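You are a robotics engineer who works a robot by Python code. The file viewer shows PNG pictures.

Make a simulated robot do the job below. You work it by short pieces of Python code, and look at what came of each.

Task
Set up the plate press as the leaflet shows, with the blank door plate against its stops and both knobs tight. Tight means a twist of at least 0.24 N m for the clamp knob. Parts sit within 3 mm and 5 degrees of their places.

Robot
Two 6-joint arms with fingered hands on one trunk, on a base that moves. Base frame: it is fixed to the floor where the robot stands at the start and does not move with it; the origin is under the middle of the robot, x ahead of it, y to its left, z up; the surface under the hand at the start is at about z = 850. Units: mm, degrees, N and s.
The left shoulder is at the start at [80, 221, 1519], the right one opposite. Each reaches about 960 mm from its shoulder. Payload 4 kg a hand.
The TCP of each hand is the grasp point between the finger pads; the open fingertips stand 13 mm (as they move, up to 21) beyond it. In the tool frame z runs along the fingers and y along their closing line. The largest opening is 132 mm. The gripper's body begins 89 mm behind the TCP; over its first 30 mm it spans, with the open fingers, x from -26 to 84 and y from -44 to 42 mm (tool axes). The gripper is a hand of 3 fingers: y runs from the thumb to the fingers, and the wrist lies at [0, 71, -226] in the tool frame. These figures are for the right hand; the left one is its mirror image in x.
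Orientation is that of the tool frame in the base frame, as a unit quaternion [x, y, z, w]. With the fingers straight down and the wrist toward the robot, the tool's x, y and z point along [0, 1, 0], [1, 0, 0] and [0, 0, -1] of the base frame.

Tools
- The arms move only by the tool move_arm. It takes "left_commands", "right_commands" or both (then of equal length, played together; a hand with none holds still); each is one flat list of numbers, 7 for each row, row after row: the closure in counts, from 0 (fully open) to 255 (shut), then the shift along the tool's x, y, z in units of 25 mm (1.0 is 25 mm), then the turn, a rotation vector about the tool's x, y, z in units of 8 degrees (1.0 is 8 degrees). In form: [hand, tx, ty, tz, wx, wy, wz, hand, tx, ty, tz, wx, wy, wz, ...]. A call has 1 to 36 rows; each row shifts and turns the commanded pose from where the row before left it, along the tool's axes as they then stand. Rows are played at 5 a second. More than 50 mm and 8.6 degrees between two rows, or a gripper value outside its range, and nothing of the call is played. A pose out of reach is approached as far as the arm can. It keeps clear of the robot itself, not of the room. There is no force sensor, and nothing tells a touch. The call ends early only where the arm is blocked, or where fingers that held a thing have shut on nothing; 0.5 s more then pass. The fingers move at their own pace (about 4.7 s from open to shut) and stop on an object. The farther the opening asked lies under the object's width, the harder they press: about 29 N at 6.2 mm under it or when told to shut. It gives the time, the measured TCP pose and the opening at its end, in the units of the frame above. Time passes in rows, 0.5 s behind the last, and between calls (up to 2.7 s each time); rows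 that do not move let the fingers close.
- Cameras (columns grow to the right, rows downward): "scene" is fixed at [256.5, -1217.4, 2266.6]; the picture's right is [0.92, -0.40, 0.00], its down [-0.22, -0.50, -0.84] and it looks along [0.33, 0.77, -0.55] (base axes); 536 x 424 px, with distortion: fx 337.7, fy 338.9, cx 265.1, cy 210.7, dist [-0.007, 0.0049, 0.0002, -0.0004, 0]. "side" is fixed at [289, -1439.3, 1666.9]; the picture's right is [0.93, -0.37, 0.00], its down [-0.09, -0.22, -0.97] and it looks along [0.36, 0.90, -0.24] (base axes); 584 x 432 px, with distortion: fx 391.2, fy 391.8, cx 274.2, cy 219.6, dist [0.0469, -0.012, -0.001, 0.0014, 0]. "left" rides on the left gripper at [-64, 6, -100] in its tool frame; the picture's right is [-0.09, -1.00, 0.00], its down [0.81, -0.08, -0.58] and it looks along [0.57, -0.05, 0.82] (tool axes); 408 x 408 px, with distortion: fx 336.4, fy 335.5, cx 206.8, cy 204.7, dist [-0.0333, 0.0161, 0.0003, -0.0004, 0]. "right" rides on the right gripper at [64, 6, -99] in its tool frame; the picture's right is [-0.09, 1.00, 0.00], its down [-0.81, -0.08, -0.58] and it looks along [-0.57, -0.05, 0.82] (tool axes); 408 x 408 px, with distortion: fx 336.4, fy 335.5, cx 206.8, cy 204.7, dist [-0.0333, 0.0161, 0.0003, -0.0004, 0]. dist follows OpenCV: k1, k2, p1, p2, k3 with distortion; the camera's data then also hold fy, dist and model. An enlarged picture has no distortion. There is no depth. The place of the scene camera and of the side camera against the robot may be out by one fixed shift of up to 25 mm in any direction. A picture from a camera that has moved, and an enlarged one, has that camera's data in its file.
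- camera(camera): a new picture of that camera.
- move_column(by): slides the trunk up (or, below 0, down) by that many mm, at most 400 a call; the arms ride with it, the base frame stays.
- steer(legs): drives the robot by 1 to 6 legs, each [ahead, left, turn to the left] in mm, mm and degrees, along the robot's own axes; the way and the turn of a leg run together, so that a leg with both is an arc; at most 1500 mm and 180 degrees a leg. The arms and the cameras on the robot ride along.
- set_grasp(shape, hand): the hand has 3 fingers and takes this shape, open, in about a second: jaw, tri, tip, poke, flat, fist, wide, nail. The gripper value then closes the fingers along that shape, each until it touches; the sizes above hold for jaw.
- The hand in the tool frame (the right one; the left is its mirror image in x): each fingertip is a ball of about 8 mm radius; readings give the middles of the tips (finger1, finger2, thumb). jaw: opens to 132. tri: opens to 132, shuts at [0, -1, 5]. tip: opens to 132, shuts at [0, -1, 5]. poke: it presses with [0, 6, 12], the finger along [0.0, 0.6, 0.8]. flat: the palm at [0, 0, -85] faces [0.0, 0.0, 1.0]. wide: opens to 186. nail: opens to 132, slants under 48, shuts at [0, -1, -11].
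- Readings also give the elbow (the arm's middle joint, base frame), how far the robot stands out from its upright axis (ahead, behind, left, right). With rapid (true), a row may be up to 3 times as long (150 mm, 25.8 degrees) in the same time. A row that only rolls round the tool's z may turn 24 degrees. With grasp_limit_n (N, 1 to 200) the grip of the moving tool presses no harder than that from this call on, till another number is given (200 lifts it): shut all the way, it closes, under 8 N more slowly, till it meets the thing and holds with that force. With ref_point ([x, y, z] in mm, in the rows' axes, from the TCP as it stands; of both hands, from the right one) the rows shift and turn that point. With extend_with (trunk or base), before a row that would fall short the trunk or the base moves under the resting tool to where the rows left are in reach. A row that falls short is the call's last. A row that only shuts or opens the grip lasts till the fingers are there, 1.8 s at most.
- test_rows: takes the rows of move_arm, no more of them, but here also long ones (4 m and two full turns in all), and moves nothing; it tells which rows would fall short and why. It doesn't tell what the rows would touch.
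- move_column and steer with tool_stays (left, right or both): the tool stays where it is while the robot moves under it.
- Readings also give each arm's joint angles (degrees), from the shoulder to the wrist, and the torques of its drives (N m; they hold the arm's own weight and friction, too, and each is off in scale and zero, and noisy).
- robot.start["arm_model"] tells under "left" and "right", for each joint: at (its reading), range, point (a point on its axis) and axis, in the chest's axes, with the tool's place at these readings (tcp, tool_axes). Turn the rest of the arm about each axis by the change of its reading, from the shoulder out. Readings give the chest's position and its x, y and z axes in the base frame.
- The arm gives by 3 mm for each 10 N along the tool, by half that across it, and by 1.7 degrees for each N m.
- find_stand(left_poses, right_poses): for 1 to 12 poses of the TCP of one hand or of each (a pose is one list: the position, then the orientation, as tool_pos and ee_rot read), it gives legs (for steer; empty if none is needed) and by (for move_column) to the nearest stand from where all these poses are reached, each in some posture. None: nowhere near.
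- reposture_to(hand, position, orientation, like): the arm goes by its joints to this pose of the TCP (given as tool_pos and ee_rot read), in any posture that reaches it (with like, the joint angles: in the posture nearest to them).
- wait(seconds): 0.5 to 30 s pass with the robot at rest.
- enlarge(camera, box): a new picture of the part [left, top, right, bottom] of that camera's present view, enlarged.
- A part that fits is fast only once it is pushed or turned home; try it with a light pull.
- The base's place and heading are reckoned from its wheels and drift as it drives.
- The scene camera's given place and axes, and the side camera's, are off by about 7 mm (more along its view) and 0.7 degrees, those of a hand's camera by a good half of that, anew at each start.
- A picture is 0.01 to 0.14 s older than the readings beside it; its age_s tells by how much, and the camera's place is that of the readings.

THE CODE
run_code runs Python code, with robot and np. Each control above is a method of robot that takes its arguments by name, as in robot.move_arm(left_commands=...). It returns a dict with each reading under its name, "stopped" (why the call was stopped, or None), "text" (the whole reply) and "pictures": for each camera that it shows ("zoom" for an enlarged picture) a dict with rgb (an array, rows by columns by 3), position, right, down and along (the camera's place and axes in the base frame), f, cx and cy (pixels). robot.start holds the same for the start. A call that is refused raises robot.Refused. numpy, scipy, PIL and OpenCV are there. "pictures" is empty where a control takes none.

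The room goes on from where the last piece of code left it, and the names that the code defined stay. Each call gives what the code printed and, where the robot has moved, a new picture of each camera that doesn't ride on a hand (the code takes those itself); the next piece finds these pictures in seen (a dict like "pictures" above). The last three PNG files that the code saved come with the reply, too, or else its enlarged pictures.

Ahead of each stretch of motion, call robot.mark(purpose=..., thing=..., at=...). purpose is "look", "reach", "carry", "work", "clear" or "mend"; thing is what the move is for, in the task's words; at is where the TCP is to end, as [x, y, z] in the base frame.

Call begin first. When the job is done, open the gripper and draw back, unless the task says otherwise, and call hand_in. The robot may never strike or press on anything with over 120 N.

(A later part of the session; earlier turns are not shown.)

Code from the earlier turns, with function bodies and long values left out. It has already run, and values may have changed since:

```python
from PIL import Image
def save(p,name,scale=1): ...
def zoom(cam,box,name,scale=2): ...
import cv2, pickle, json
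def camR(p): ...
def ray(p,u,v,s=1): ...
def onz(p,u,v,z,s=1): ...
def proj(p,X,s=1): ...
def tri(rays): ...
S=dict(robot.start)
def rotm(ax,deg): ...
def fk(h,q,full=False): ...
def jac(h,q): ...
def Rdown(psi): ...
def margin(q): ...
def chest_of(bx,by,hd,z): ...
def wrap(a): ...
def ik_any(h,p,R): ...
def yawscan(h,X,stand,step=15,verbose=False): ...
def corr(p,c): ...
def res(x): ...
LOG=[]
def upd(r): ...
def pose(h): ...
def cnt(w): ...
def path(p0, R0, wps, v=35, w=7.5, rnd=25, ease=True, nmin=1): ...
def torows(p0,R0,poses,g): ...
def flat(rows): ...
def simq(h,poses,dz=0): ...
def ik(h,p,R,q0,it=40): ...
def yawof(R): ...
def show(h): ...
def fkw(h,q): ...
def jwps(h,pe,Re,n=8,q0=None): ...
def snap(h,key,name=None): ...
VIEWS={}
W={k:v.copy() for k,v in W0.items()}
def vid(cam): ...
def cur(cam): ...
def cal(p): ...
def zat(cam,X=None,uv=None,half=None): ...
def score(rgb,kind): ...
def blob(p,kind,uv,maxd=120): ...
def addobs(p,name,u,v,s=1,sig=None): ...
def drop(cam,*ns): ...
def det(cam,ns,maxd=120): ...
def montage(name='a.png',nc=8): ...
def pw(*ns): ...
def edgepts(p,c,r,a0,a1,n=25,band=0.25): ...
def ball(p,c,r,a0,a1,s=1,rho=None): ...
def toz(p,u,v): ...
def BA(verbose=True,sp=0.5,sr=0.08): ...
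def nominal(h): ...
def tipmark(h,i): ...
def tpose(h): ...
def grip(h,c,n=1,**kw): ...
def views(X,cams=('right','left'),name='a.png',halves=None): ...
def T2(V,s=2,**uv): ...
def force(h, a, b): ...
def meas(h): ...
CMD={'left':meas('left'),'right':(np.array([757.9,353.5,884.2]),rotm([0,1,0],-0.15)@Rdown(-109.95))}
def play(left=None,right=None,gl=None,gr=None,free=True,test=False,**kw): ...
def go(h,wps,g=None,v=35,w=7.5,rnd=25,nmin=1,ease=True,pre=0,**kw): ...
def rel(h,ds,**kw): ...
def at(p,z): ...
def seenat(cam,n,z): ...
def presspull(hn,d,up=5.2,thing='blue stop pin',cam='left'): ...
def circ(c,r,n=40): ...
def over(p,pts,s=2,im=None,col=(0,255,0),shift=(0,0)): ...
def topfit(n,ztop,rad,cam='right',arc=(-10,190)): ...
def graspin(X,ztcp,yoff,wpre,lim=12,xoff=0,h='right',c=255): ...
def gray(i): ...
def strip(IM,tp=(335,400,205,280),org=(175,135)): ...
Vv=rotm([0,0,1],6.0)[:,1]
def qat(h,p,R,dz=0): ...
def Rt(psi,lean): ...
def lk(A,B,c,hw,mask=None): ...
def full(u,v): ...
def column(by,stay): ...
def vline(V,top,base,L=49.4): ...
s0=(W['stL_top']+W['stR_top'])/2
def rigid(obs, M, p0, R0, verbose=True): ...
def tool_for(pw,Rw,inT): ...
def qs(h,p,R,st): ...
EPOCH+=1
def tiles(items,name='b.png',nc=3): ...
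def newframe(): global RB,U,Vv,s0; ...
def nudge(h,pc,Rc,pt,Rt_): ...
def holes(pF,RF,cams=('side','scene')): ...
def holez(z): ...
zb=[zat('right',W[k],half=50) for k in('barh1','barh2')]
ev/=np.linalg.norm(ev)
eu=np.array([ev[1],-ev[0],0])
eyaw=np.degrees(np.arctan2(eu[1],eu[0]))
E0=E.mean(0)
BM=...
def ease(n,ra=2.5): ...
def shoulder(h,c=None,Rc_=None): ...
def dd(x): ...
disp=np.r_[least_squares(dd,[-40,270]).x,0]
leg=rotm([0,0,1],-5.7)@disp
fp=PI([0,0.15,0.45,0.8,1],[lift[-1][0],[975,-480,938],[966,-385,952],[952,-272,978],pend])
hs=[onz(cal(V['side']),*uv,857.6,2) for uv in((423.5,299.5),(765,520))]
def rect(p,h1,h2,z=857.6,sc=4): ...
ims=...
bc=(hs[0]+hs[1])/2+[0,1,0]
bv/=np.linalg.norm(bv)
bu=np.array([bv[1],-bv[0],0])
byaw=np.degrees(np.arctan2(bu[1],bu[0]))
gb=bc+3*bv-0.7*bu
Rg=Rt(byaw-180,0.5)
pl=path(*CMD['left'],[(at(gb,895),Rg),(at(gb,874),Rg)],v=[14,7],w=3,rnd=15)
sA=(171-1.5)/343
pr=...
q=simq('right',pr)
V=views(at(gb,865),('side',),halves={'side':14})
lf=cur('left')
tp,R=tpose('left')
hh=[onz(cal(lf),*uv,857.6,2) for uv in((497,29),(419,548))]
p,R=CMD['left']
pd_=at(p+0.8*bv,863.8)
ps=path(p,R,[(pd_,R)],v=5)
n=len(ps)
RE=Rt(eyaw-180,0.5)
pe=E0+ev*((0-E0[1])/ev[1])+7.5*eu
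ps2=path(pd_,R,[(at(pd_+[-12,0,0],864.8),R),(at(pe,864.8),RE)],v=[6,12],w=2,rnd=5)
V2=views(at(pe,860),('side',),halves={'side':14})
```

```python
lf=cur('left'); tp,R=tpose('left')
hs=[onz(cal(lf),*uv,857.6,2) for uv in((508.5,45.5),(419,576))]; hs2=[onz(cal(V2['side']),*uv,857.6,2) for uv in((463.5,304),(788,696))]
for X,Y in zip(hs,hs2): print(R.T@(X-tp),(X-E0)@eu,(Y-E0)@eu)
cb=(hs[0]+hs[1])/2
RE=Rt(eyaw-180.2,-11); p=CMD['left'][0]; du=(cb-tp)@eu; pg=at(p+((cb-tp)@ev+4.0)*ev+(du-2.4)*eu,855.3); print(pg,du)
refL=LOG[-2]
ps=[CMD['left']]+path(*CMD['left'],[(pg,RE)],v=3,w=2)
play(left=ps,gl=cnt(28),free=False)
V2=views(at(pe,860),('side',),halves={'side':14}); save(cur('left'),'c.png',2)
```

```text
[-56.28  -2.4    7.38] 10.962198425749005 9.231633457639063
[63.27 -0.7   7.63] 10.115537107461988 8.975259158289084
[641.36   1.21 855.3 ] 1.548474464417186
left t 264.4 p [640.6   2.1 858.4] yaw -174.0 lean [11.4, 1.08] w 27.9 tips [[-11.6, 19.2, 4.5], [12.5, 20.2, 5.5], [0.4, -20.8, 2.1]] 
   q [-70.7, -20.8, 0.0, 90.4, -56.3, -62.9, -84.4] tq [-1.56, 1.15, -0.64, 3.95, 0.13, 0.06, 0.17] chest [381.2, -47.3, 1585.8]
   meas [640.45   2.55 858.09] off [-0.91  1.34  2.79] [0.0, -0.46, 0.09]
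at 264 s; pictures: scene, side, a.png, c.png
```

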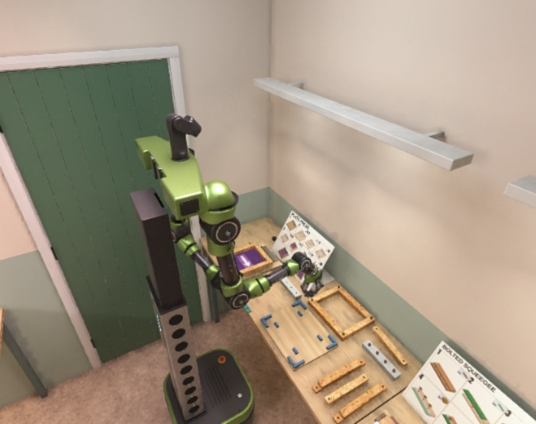

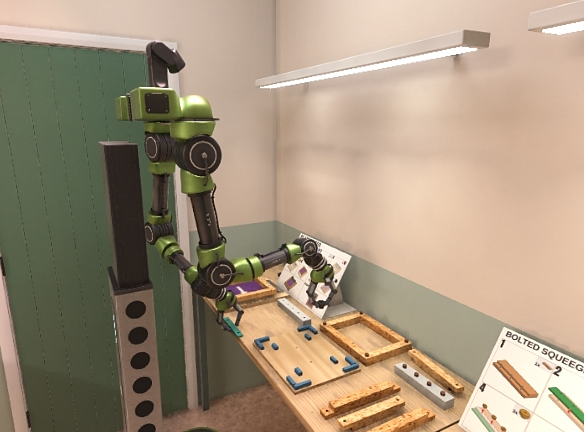

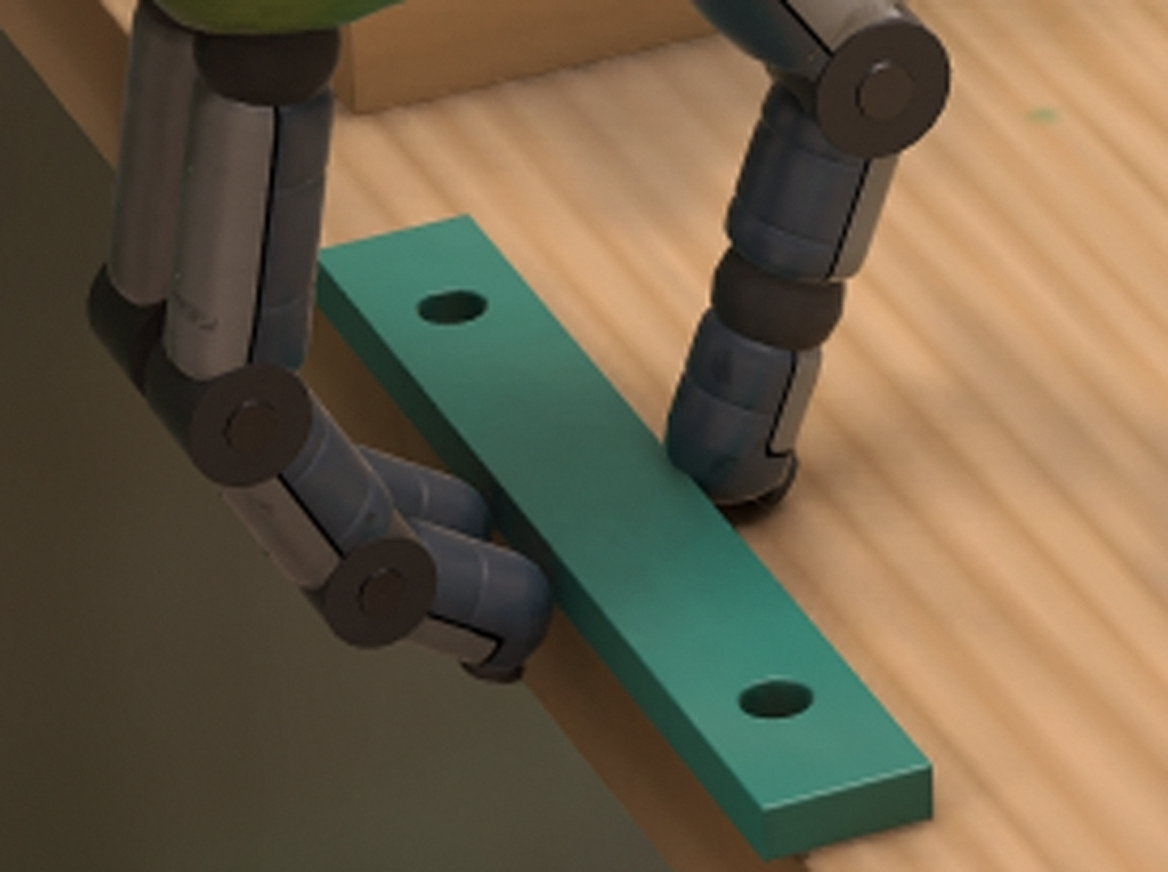

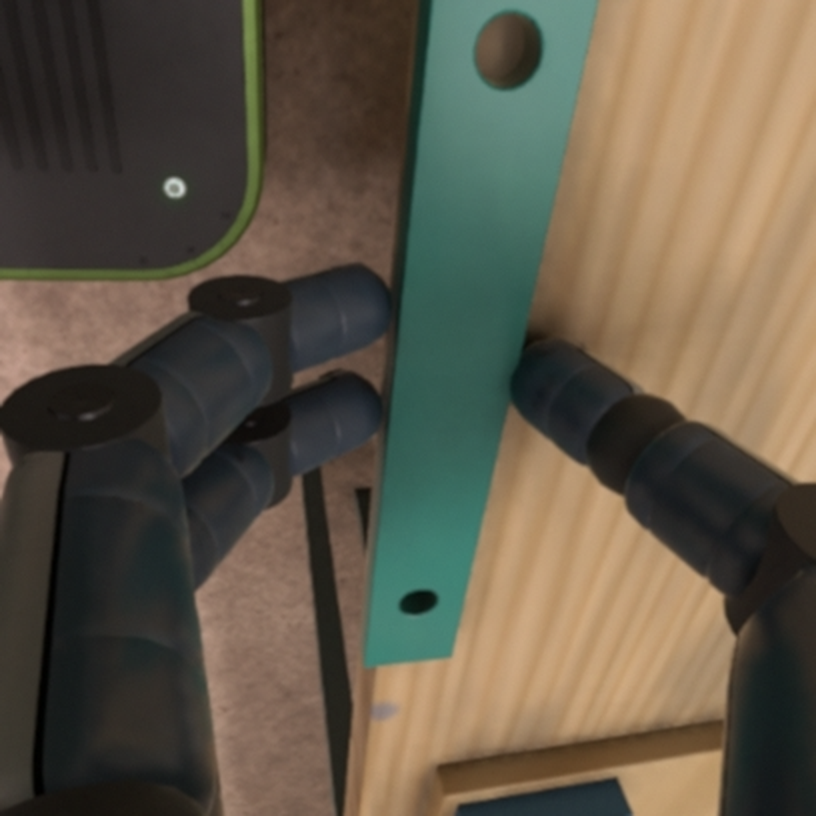

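```python
p,R=CMD['left']
play(left=[(p,R)],gl=255,free=False,grasp_limit_n=16)
V2=views(at(pe,860),('side',),halves={'side':14}); save(cur('left'),'c.png',2)
```

```text
left t 265.3 p [642.5   1.3 858.6] yaw -174.0 lean [11.49, 1.0] w 26.9 tips [[-11.8, 16.5, 3.9], [12.6, 16.8, 3.9], [0.0, -20.0, 1.5]] 
   q [-70.6, -20.8, 0.0, 90.3, -56.4, -62.9, -84.4] tq [-1.63, 0.44, -0.2, 4.24, 0.8, 0.25, 0.03] chest [381.4, -46.8, 1583.9]
   meas [642.35   1.28 857.67] off [0.99 0.06 2.37] [-0.08, -0.55, 0.07]
at 265 s; pictures: scene, side, a.png, c.png
```

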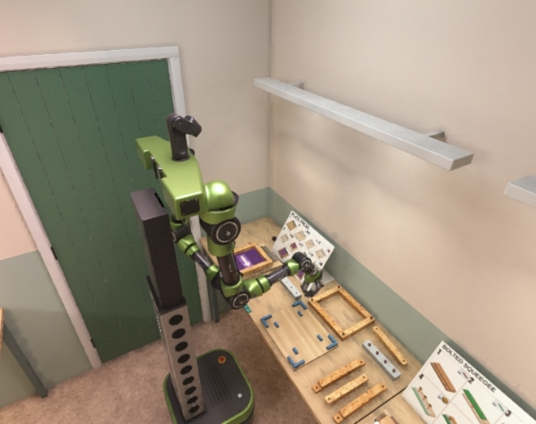

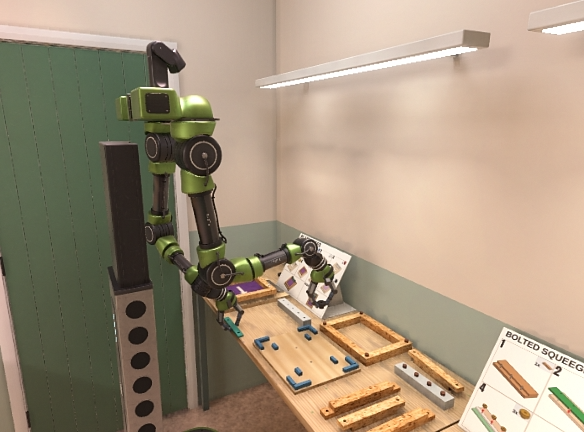

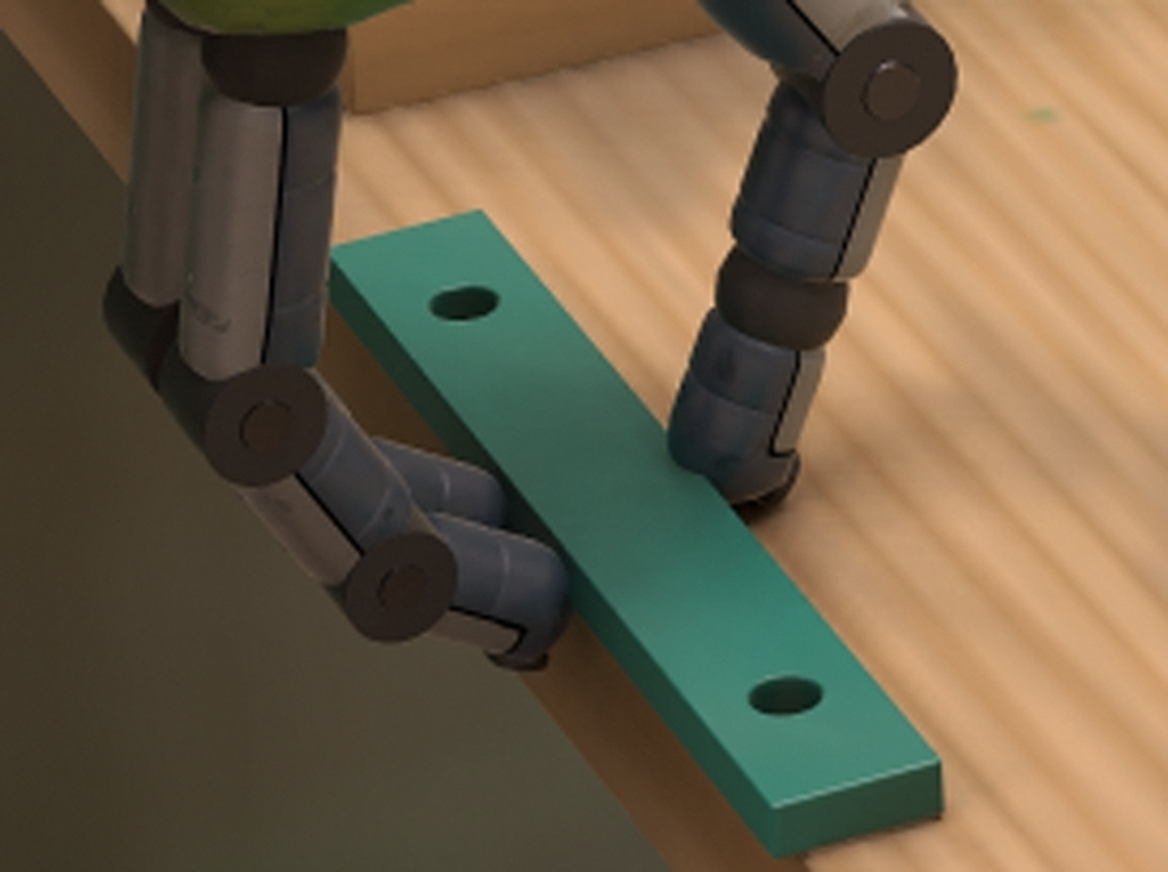

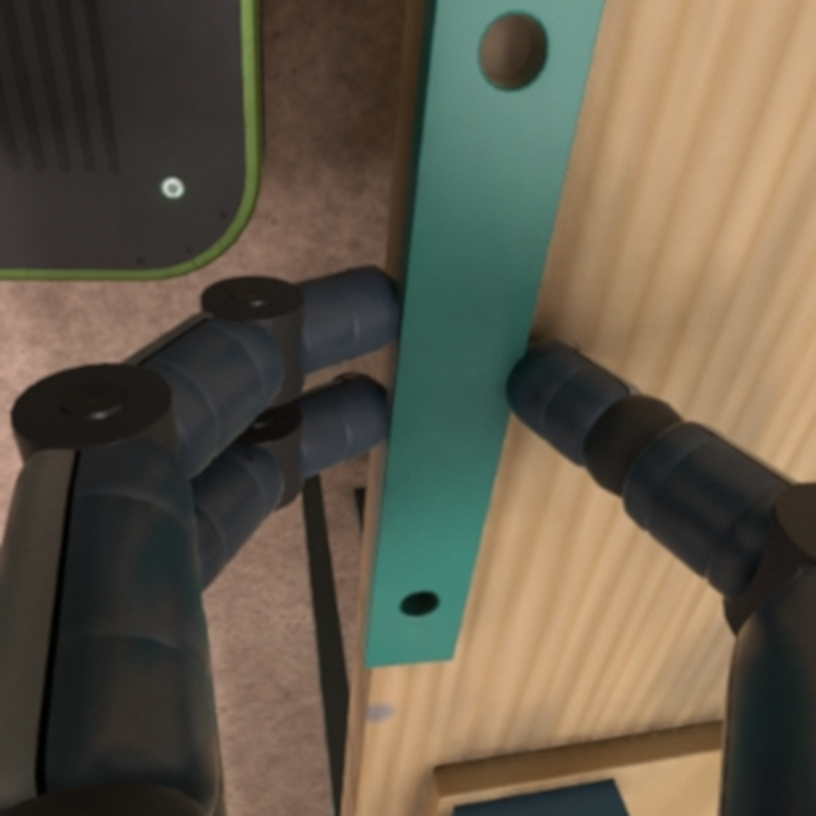

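```python
robot.mark(purpose='carry',thing='clamp bar',at=at(s0+4.5*Vv,920).tolist())
rel('left',[(0,0,17),np.array([0,0,21])+18*eu],v=5,rnd=3,free=False)
V2=views(at(pe+18*eu,876),('side',),halves={'side':14}); save(cur('left'),'c.png',2); imB1=cur('left')
```

```text
left t 267.6 p [658.    4.4 877.2] yaw -173.9 lean [11.01, 1.15] w 25.2 tips [[-12.2, 16.8, 4.2], [11.7, 18.7, 4.1], [0.5, -18.6, 1.4]] 
   q [-66.0, -21.2, 0.0, 94.2, -54.5, -61.3, -90.7] tq [-0.47, 1.82, -0.35, 7.4, -0.74, 0.11, 0.01] chest [380.9, -47.0, 1583.9]
   meas [657.67   4.15 876.18] off [-1.58  1.01 -0.12] [0.03, -0.07, 0.16]
at 268 s; pictures: scene, side, a.png, c.png
```

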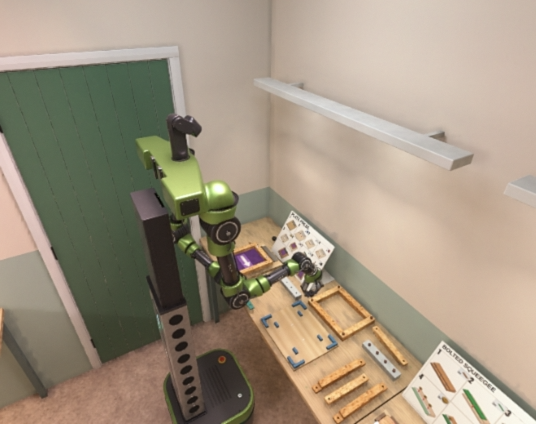

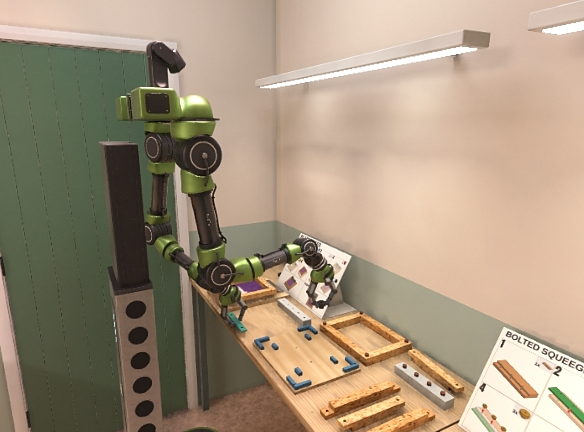

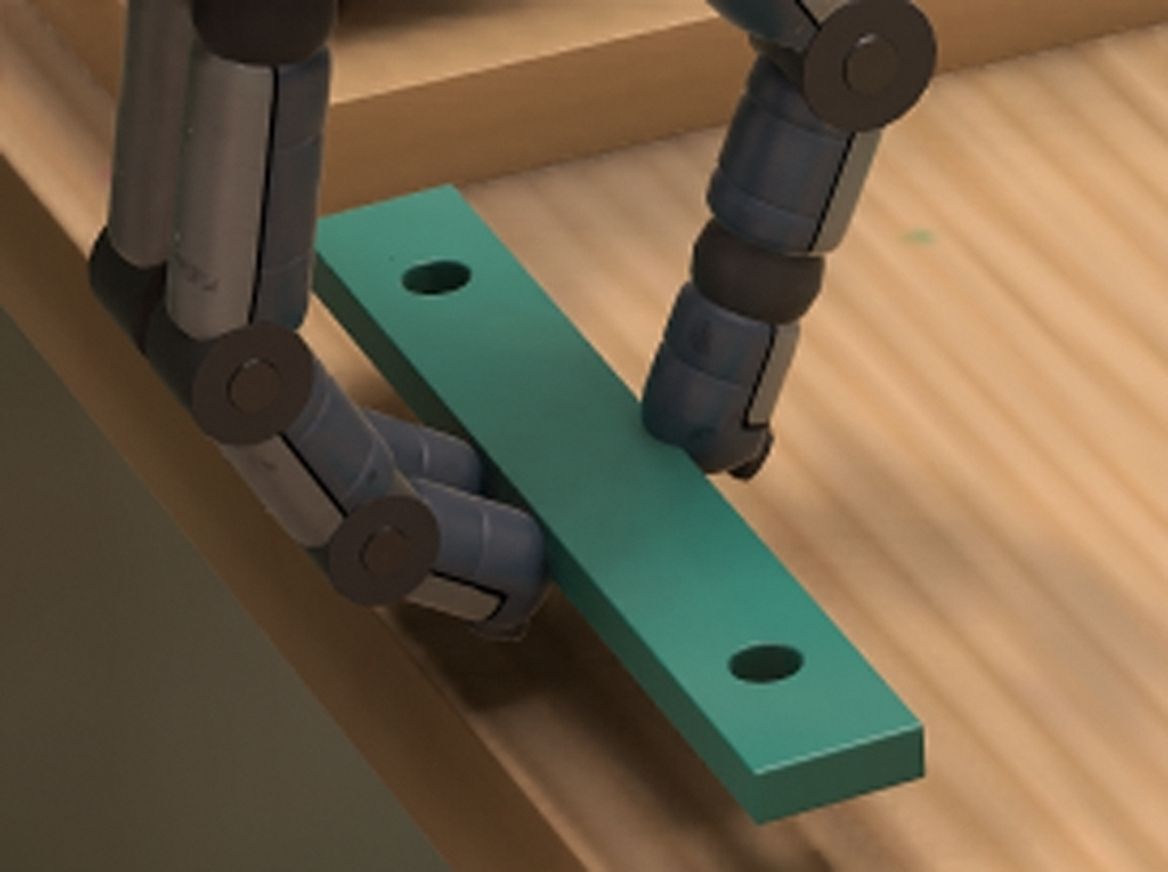

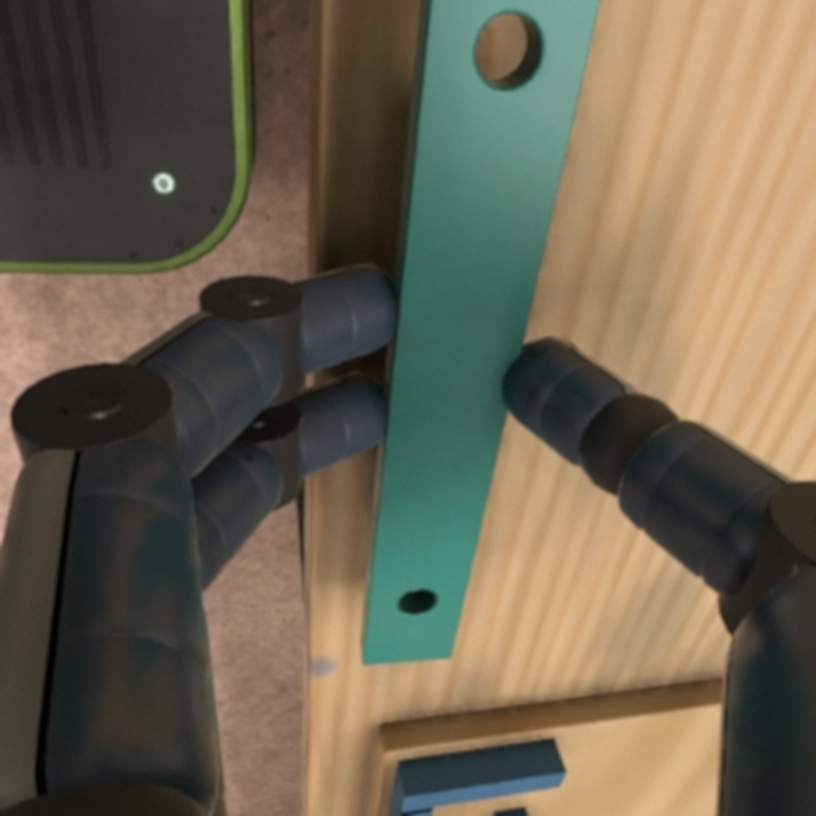

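```python
def barpose(lf,sd,L,Sd,p0):
    obs=[(lf,k,*v,2) for k,v in L.items()]+[(sd,k,*v,2) for k,v in Sd.items()]
    return rigid(obs,BM,p0,rotm([0,0,1],6))
tp,R=tpose('left')
pB,RBr=barpose(imB1,V2['side'],dict(h1=(508.5,50),h2=(418,601),c2=(451,658),c3=(363,664)),dict(h1=(436.5,277),h2=(766,663),c1=(452,184),c2=(923,723),c3=(758,772),c2b=(924,776),c3b=(760,825)),tp)
BinT=(R.T@(pB-tp),R.T@RBr); print(BinT[0])
for t in S['left_fingertips']: print('tip in bar',RBr.T@(tp+R@t-pB))
p1,R1=tool_for(at(s0,922+8+14),rotm([0,0,1],6.2),BinT); print(p1,yawof(R1),np.degrees(R1[:2,2]),p1-disp)
zq0=zat('left',uv=(225,190),half=50)
go('left',[(np.array([820,5,879.]),R1)],v=14,w=2)
zq1=zat('left',uv=(225,190),half=50)
Image.fromarray(np.hstack([zq0['rgb'],zq1['rgb'],np.clip(128+2*(zq1['rgb'].astype(int)-zq0['rgb']),0,255).astype(np.uint8)])).save('b.png')
V2=views((825,5,876),('side',),halves={'side':14}); save(cur('left'),'c.png',2)
```

```text
p [659.6   -0.1  875.11] yaw,pitch,roll [ 5.79 -2.53  0.05] res [('left', 'h1', 0.7), ('left', 'h2', 0.7), ('left', 'c2', 1.0), ('left', 'c3', 0.8), ('side', 'h1', 0.3), ('side', 'h2', 0.5), ('side', 'c1', 0.1), ('side', 'c2', 0.3), ('side', 'c3', 1.0), ('side', 'c2b', 0.2), ('side', 'c3b', 0.9)]
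[ 4.32 -1.52  0.82]
tip in bar [-17.71  16.43  -6.04]
tip in bar [-19.48  -7.48  -6.23]
tip in bar [16.95  3.9   1.95]
[880.32 287.12 944.59] -173.50698974435917 [8.4  0.99] [924.11   5.81 944.59]
left t 271.0 p [819.8   6.5 879.7] yaw -173.5 lean [8.79, 0.58] w 25.1 tips [[-12.2, 16.8, 4.2], [11.7, 18.7, 4.1], [0.5, -18.6, 1.4]] 
   q [-39.3, -4.8, 0.0, 81.6, -43.6, -44.5, -116.6] tq [-0.49, 6.14, -0.33, 7.9, -0.33, 0.62, -0.01] chest [381.5, -47.3, 1583.9]
   meas [819.55   6.46 879.57] off [-0.45  1.46  0.57] [-0.31, -0.32, -0.02]
at 271 s; pictures: scene, side, b.png, a.png, c.png
```

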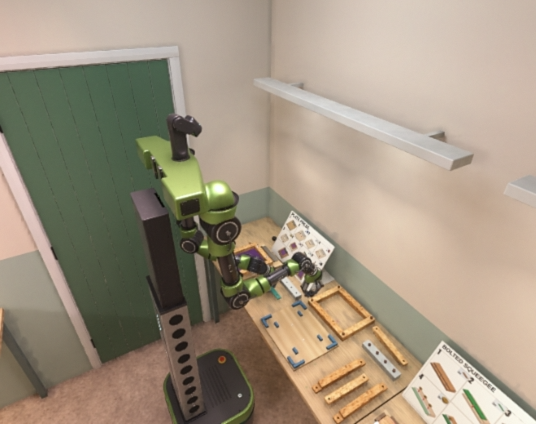

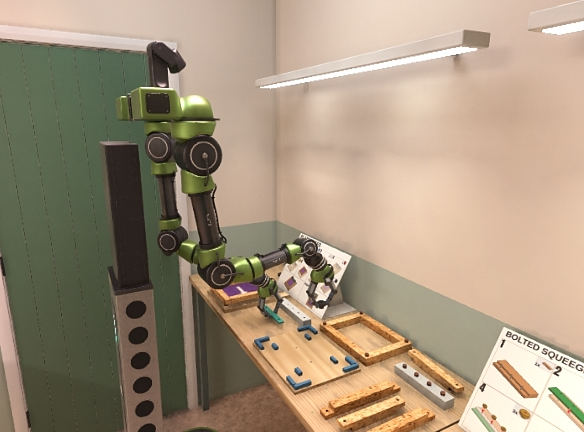

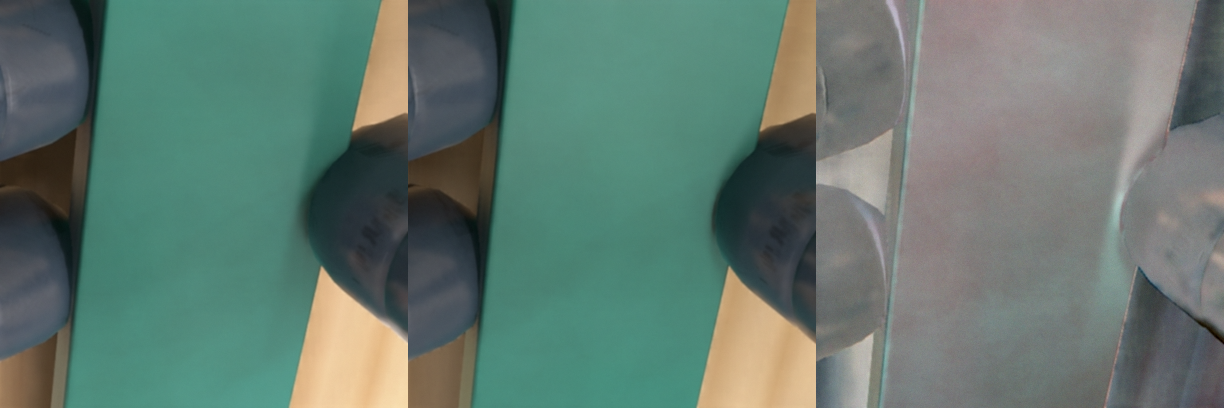

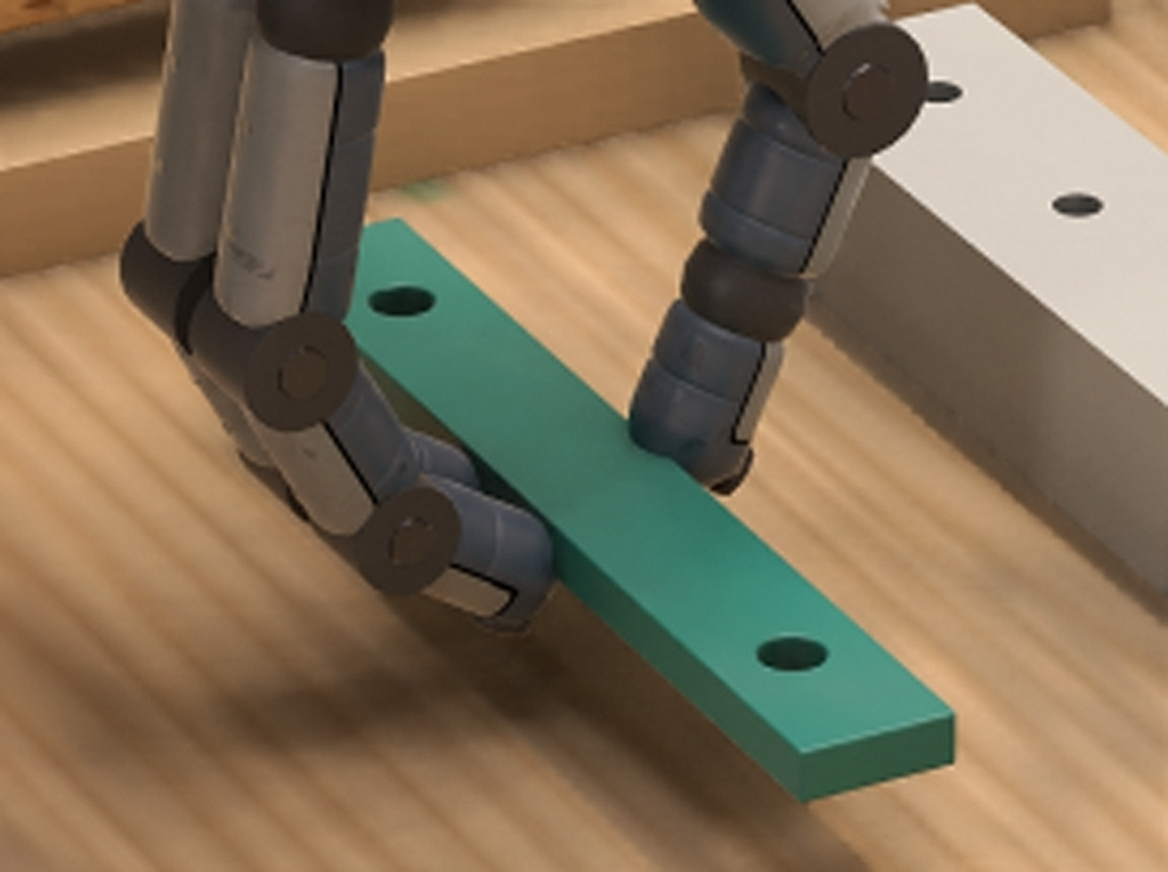

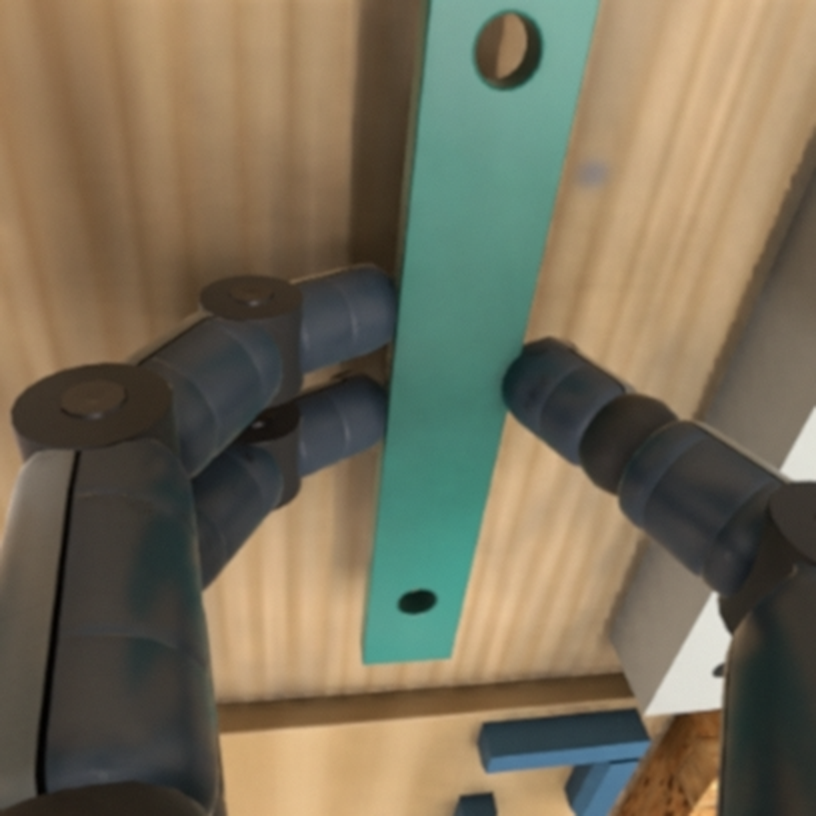

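```python
p,R=CMD['left']
go('left',[(at(p+[15,0,0],935),R1),(at(p1-disp,948),R1)],v=[13,15],rnd=25)
zq2=zat('left',uv=(225,190),half=50)
def gripshift(a,b):
    m=lambda z:((z['rgb'][...,1].astype(int)-z['rgb'][...,0])>35)&(z['rgb'][...,1]>80)
    e=lambda z:np.array([[np.nonzero(r)[0][[0,-1]] for r in m(z)[rows]] for rows in(slice(20,90),slice(320,390))]).mean(1)
    return e(b)-e(a)
gs=gripshift(zq1,zq2); print(gs)
assert np.abs(gs).max()<4 and S['left_gripper_width']>24.3
r=upd(robot.steer(legs=[[float(leg[0]),float(leg[1]),0]])); EPOCH+=1
r=upd(robot.wait(seconds=0.6))
for h in('left','right'): CMD[h]=meas(h); show(h)
print(S['robot x, y, heading'],gripshift(zq1,zat('left',uv=(225,190),half=50)))
save(cur('left'),'c.png',2);save(cur('right'),'b.png',2)
V=views(at(s0,930),('side',),halves={'side':20})
```

```text
left t 273.9 p [924.5   5.5 948.4] yaw -173.5 lean [8.28, 1.04] w 24.3 tips [[-11.8, 17.7, 5.2], [11.7, 18.7, 4.1], [0.5, -19.6, 3.0]] 
   q [-31.5, 7.1, 0.0, 80.1, -32.4, -48.4, -134.4] tq [-0.74, 9.53, -0.44, 7.85, -0.41, 0.85, 0.05] chest [384.3, -48.0, 1583.7]
   meas [924.7    6.02 947.95] off [ 0.59  0.21 -0.05] [-0.0, 0.16, -0.01]
[[ 0.71 -1.69]
 [ 0.86 -0.84]]
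Traceback (most recent call last):
  File "code150", line 9, in <module>
    assert np.abs(gs).max()<4 and S['left_gripper_width']>24.3
           ^^^^^^^^^^^^^^^^^^^^^^^^^^^^^^^^^^^^^^^^^^^^^^^^^^^
AssertionError
at 274 s; pictures: scene, side, 836_zoom.png
```

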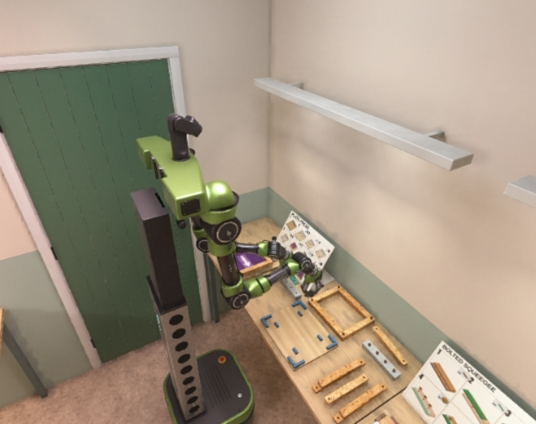

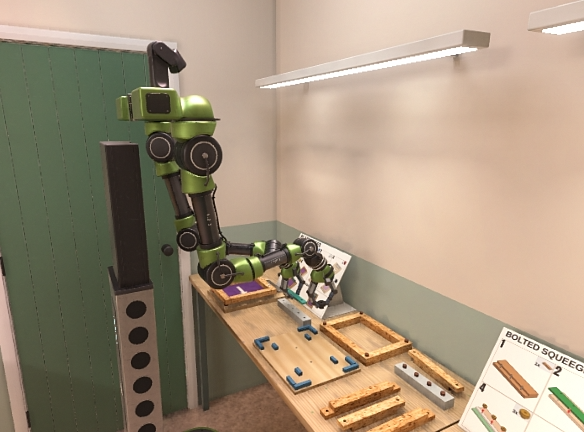

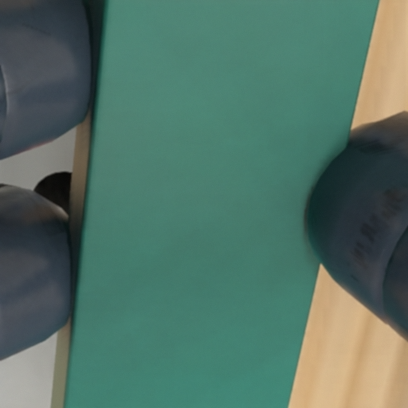

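```python
Image.fromarray(np.hstack([zq0['rgb'],zq1['rgb'],zq2['rgb']])).save('b.png')
V2=views((928,5,945),('side',),halves={'side':14}); save(cur('left'),'c.png',2)
```

```text
at 274 s; pictures: b.png, a.png, c.png
```

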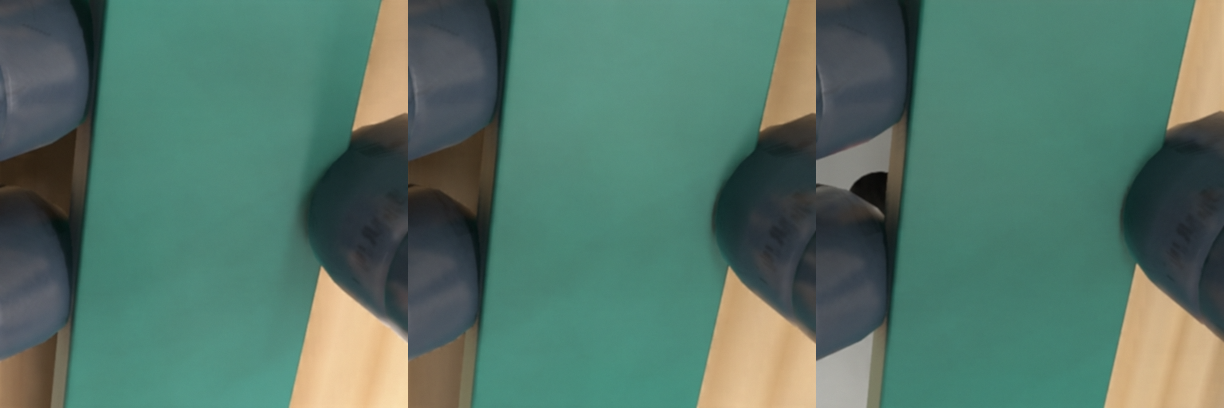

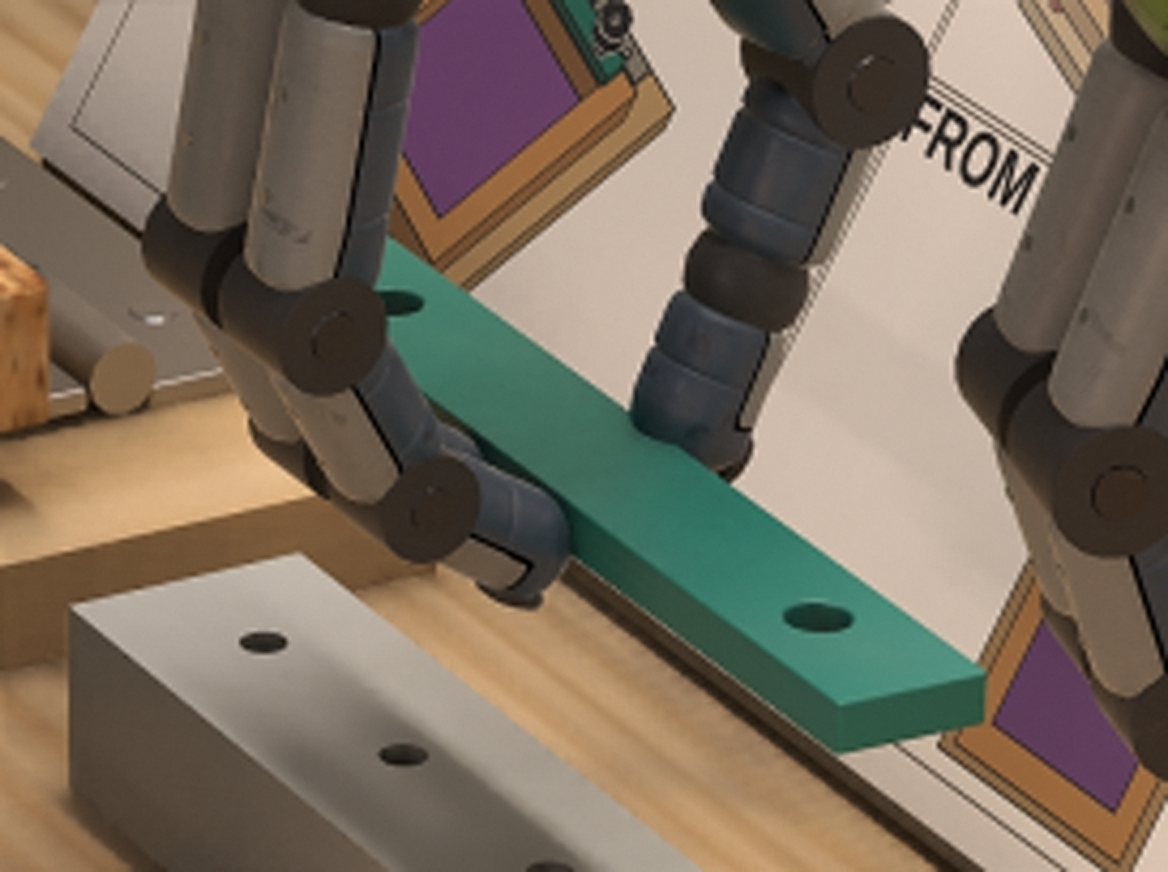

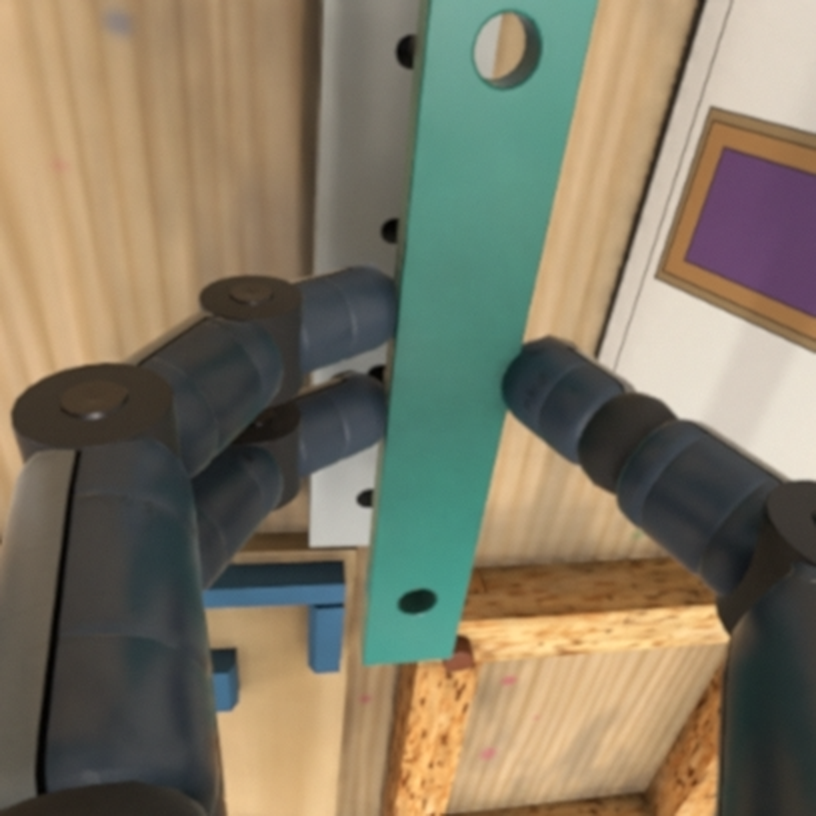

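```python
r=upd(robot.steer(legs=[[float(leg[0]),float(leg[1]),0]])); EPOCH+=1
r=upd(robot.wait(seconds=0.6))
for h in('left','right'): CMD[h]=meas(h); show(h)
print(S['robot x, y, heading'],gripshift(zq2,zat('left',uv=(225,190),half=50)))
save(cur('left'),'c.png',2);save(cur('right'),'b.png',2)
V=views(at(s0,930),('side',),halves={'side':20})
```

```text
left t 276.7 p [883.3 288.4 949. ] yaw -173.6 lean [8.11, 1.02] w 24.3 tips [[-11.8, 17.7, 5.2], [11.7, 18.7, 4.1], [0.5, -19.6, 3.0]] 
   q [-31.5, 7.1, 0.0, 80.1, -32.3, -48.4, -134.4] tq [-1.29, 9.66, -0.29, 7.7, -0.41, 0.68, 0.02] chest [340.8, 234.1, 1583.3]
right t 276.7 p [ 895.4   63.1 1004.9] yaw 171.8 lean [-0.17, -0.15] w 28.8 tips [[12.3, 22.0, 4.7], [-11.9, 20.2, 5.6], [-0.5, -22.1, 3.6]] 
   q [-2.1, 1.0, 0.0, 98.9, -11.6, -61.5, -162.3] tq [3.87, 15.11, 0.97, 8.63, 0.01, 0.65, 0.21] chest [340.8, 234.1, 1583.3]
[334.9, 241.4, 5.4] [[ 0.94  0.16]
 [-0.24  0.77]]
at 277 s; pictures: scene, side, c.png, b.png, a.png
```

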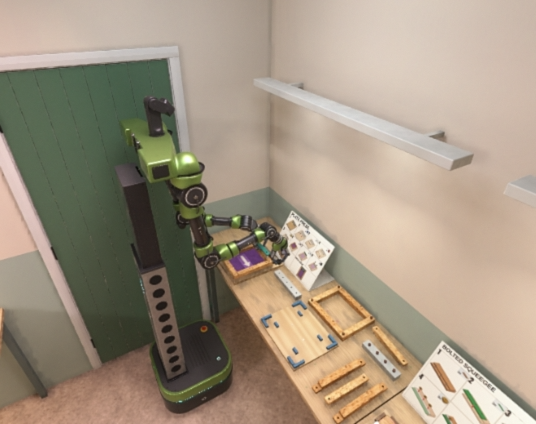

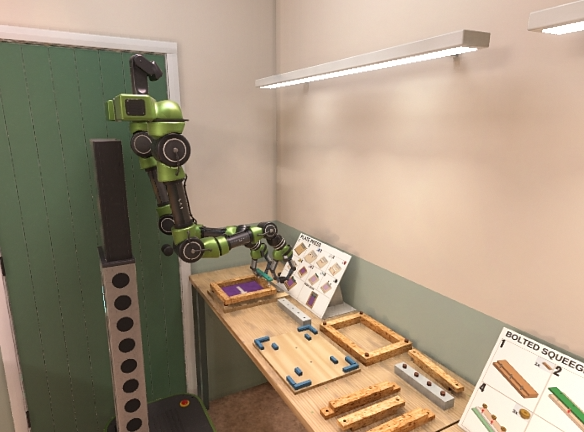

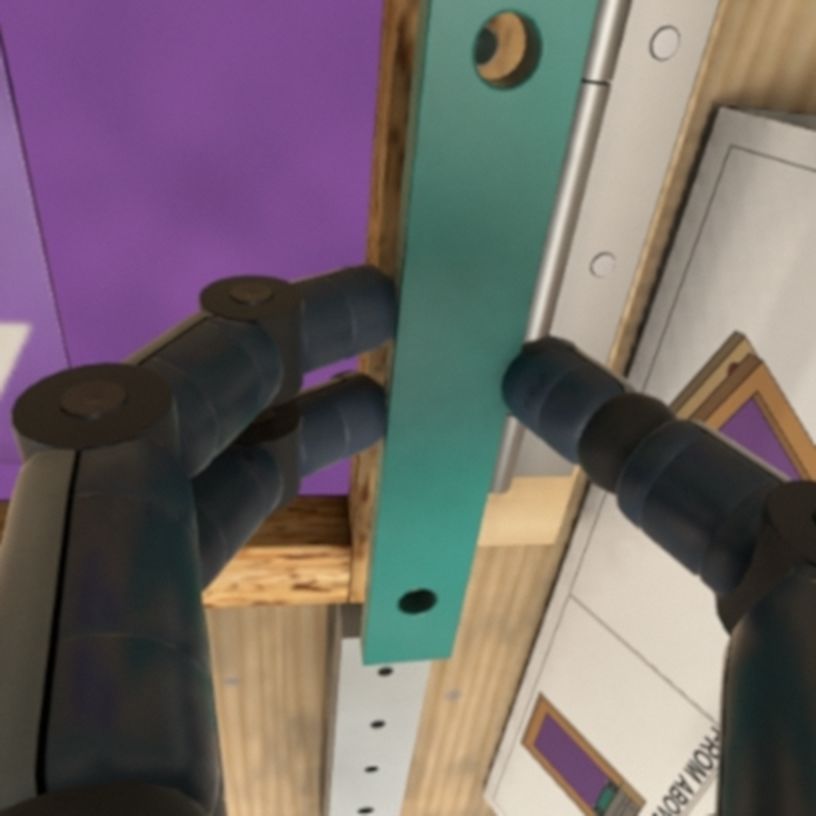

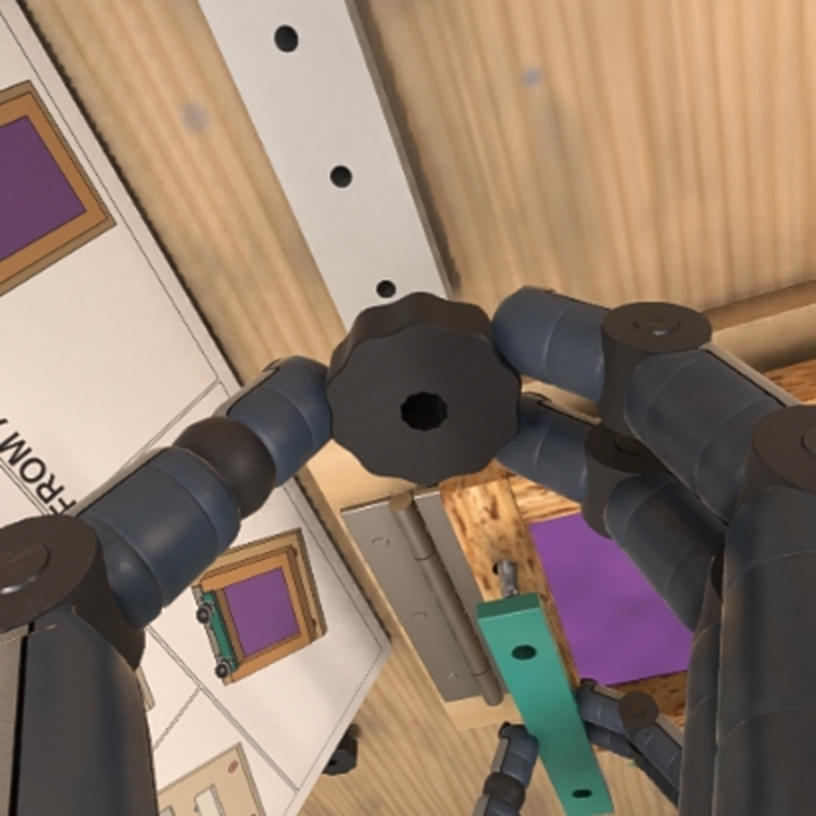

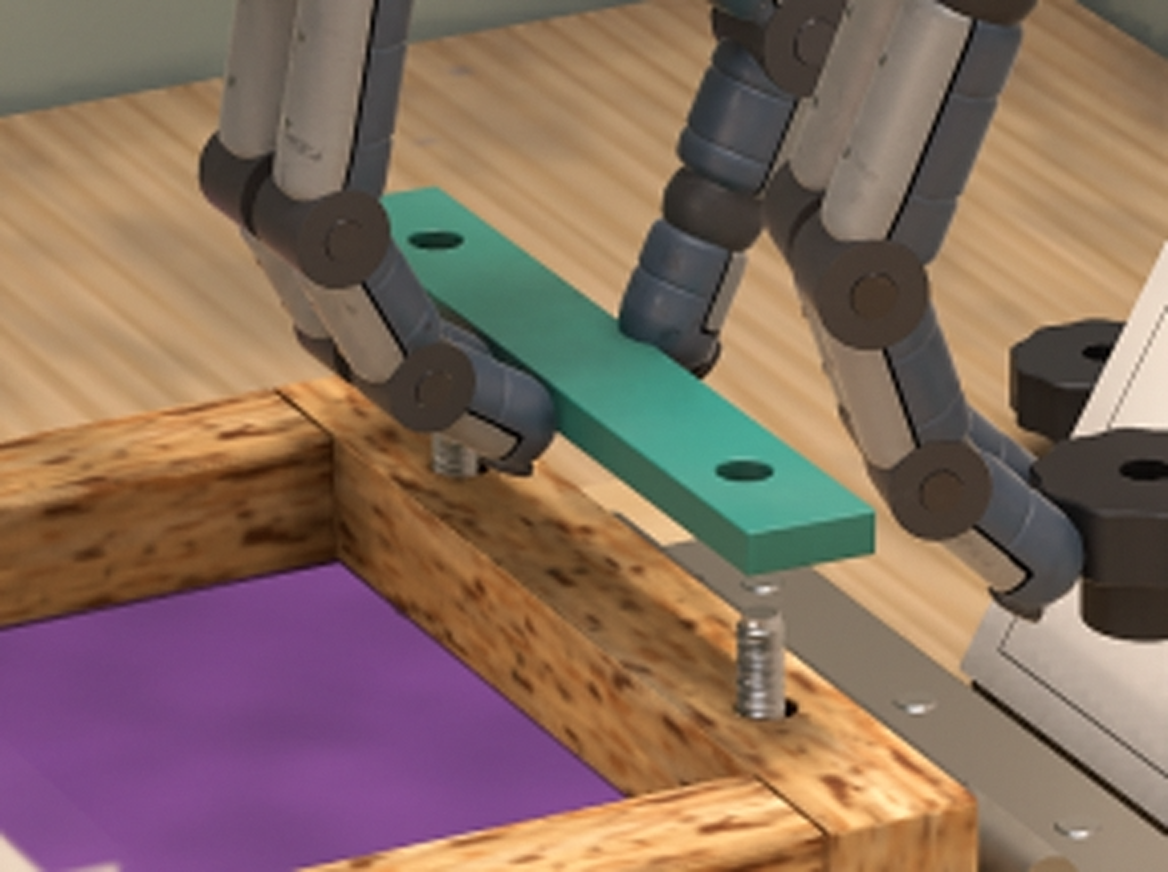

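```python
def tilesuv(items,name='b.png',nc=3):
    out=[];ims=[]
    for cam,uv,hf in items:
        p=zat(cam,uv=(uv[0]/2,uv[1]/2),half=hf); out.append(p); im=p['rgb'][:408,:408].copy(); cv2.putText(im,'%d %s'%(len(ims),cam),(2,14),0,0.5,(255,255,255),1); ims.append(im)
    while len(ims)%nc: ims.append(np.zeros_like(ims[0]))
    Image.fromarray(np.vstack([np.hstack(ims[i:i+nc]) for i in range(0,len(ims),nc)])).save(name); return out
Z=tilesuv([('right',(515,610),34),('right',(582,760),34),('right',(395,575),34),('right',(450,690),34),('left',(508,60),34),('left',(690,70),34),('left',(400,630),34),('left',(375,745),34),('left',(550,520),34)])
sc=zat('scene',at(s0,925),half=20); save(sc,'c.png',2)
```

```text
at 277 s; pictures: b.png, c.png
```

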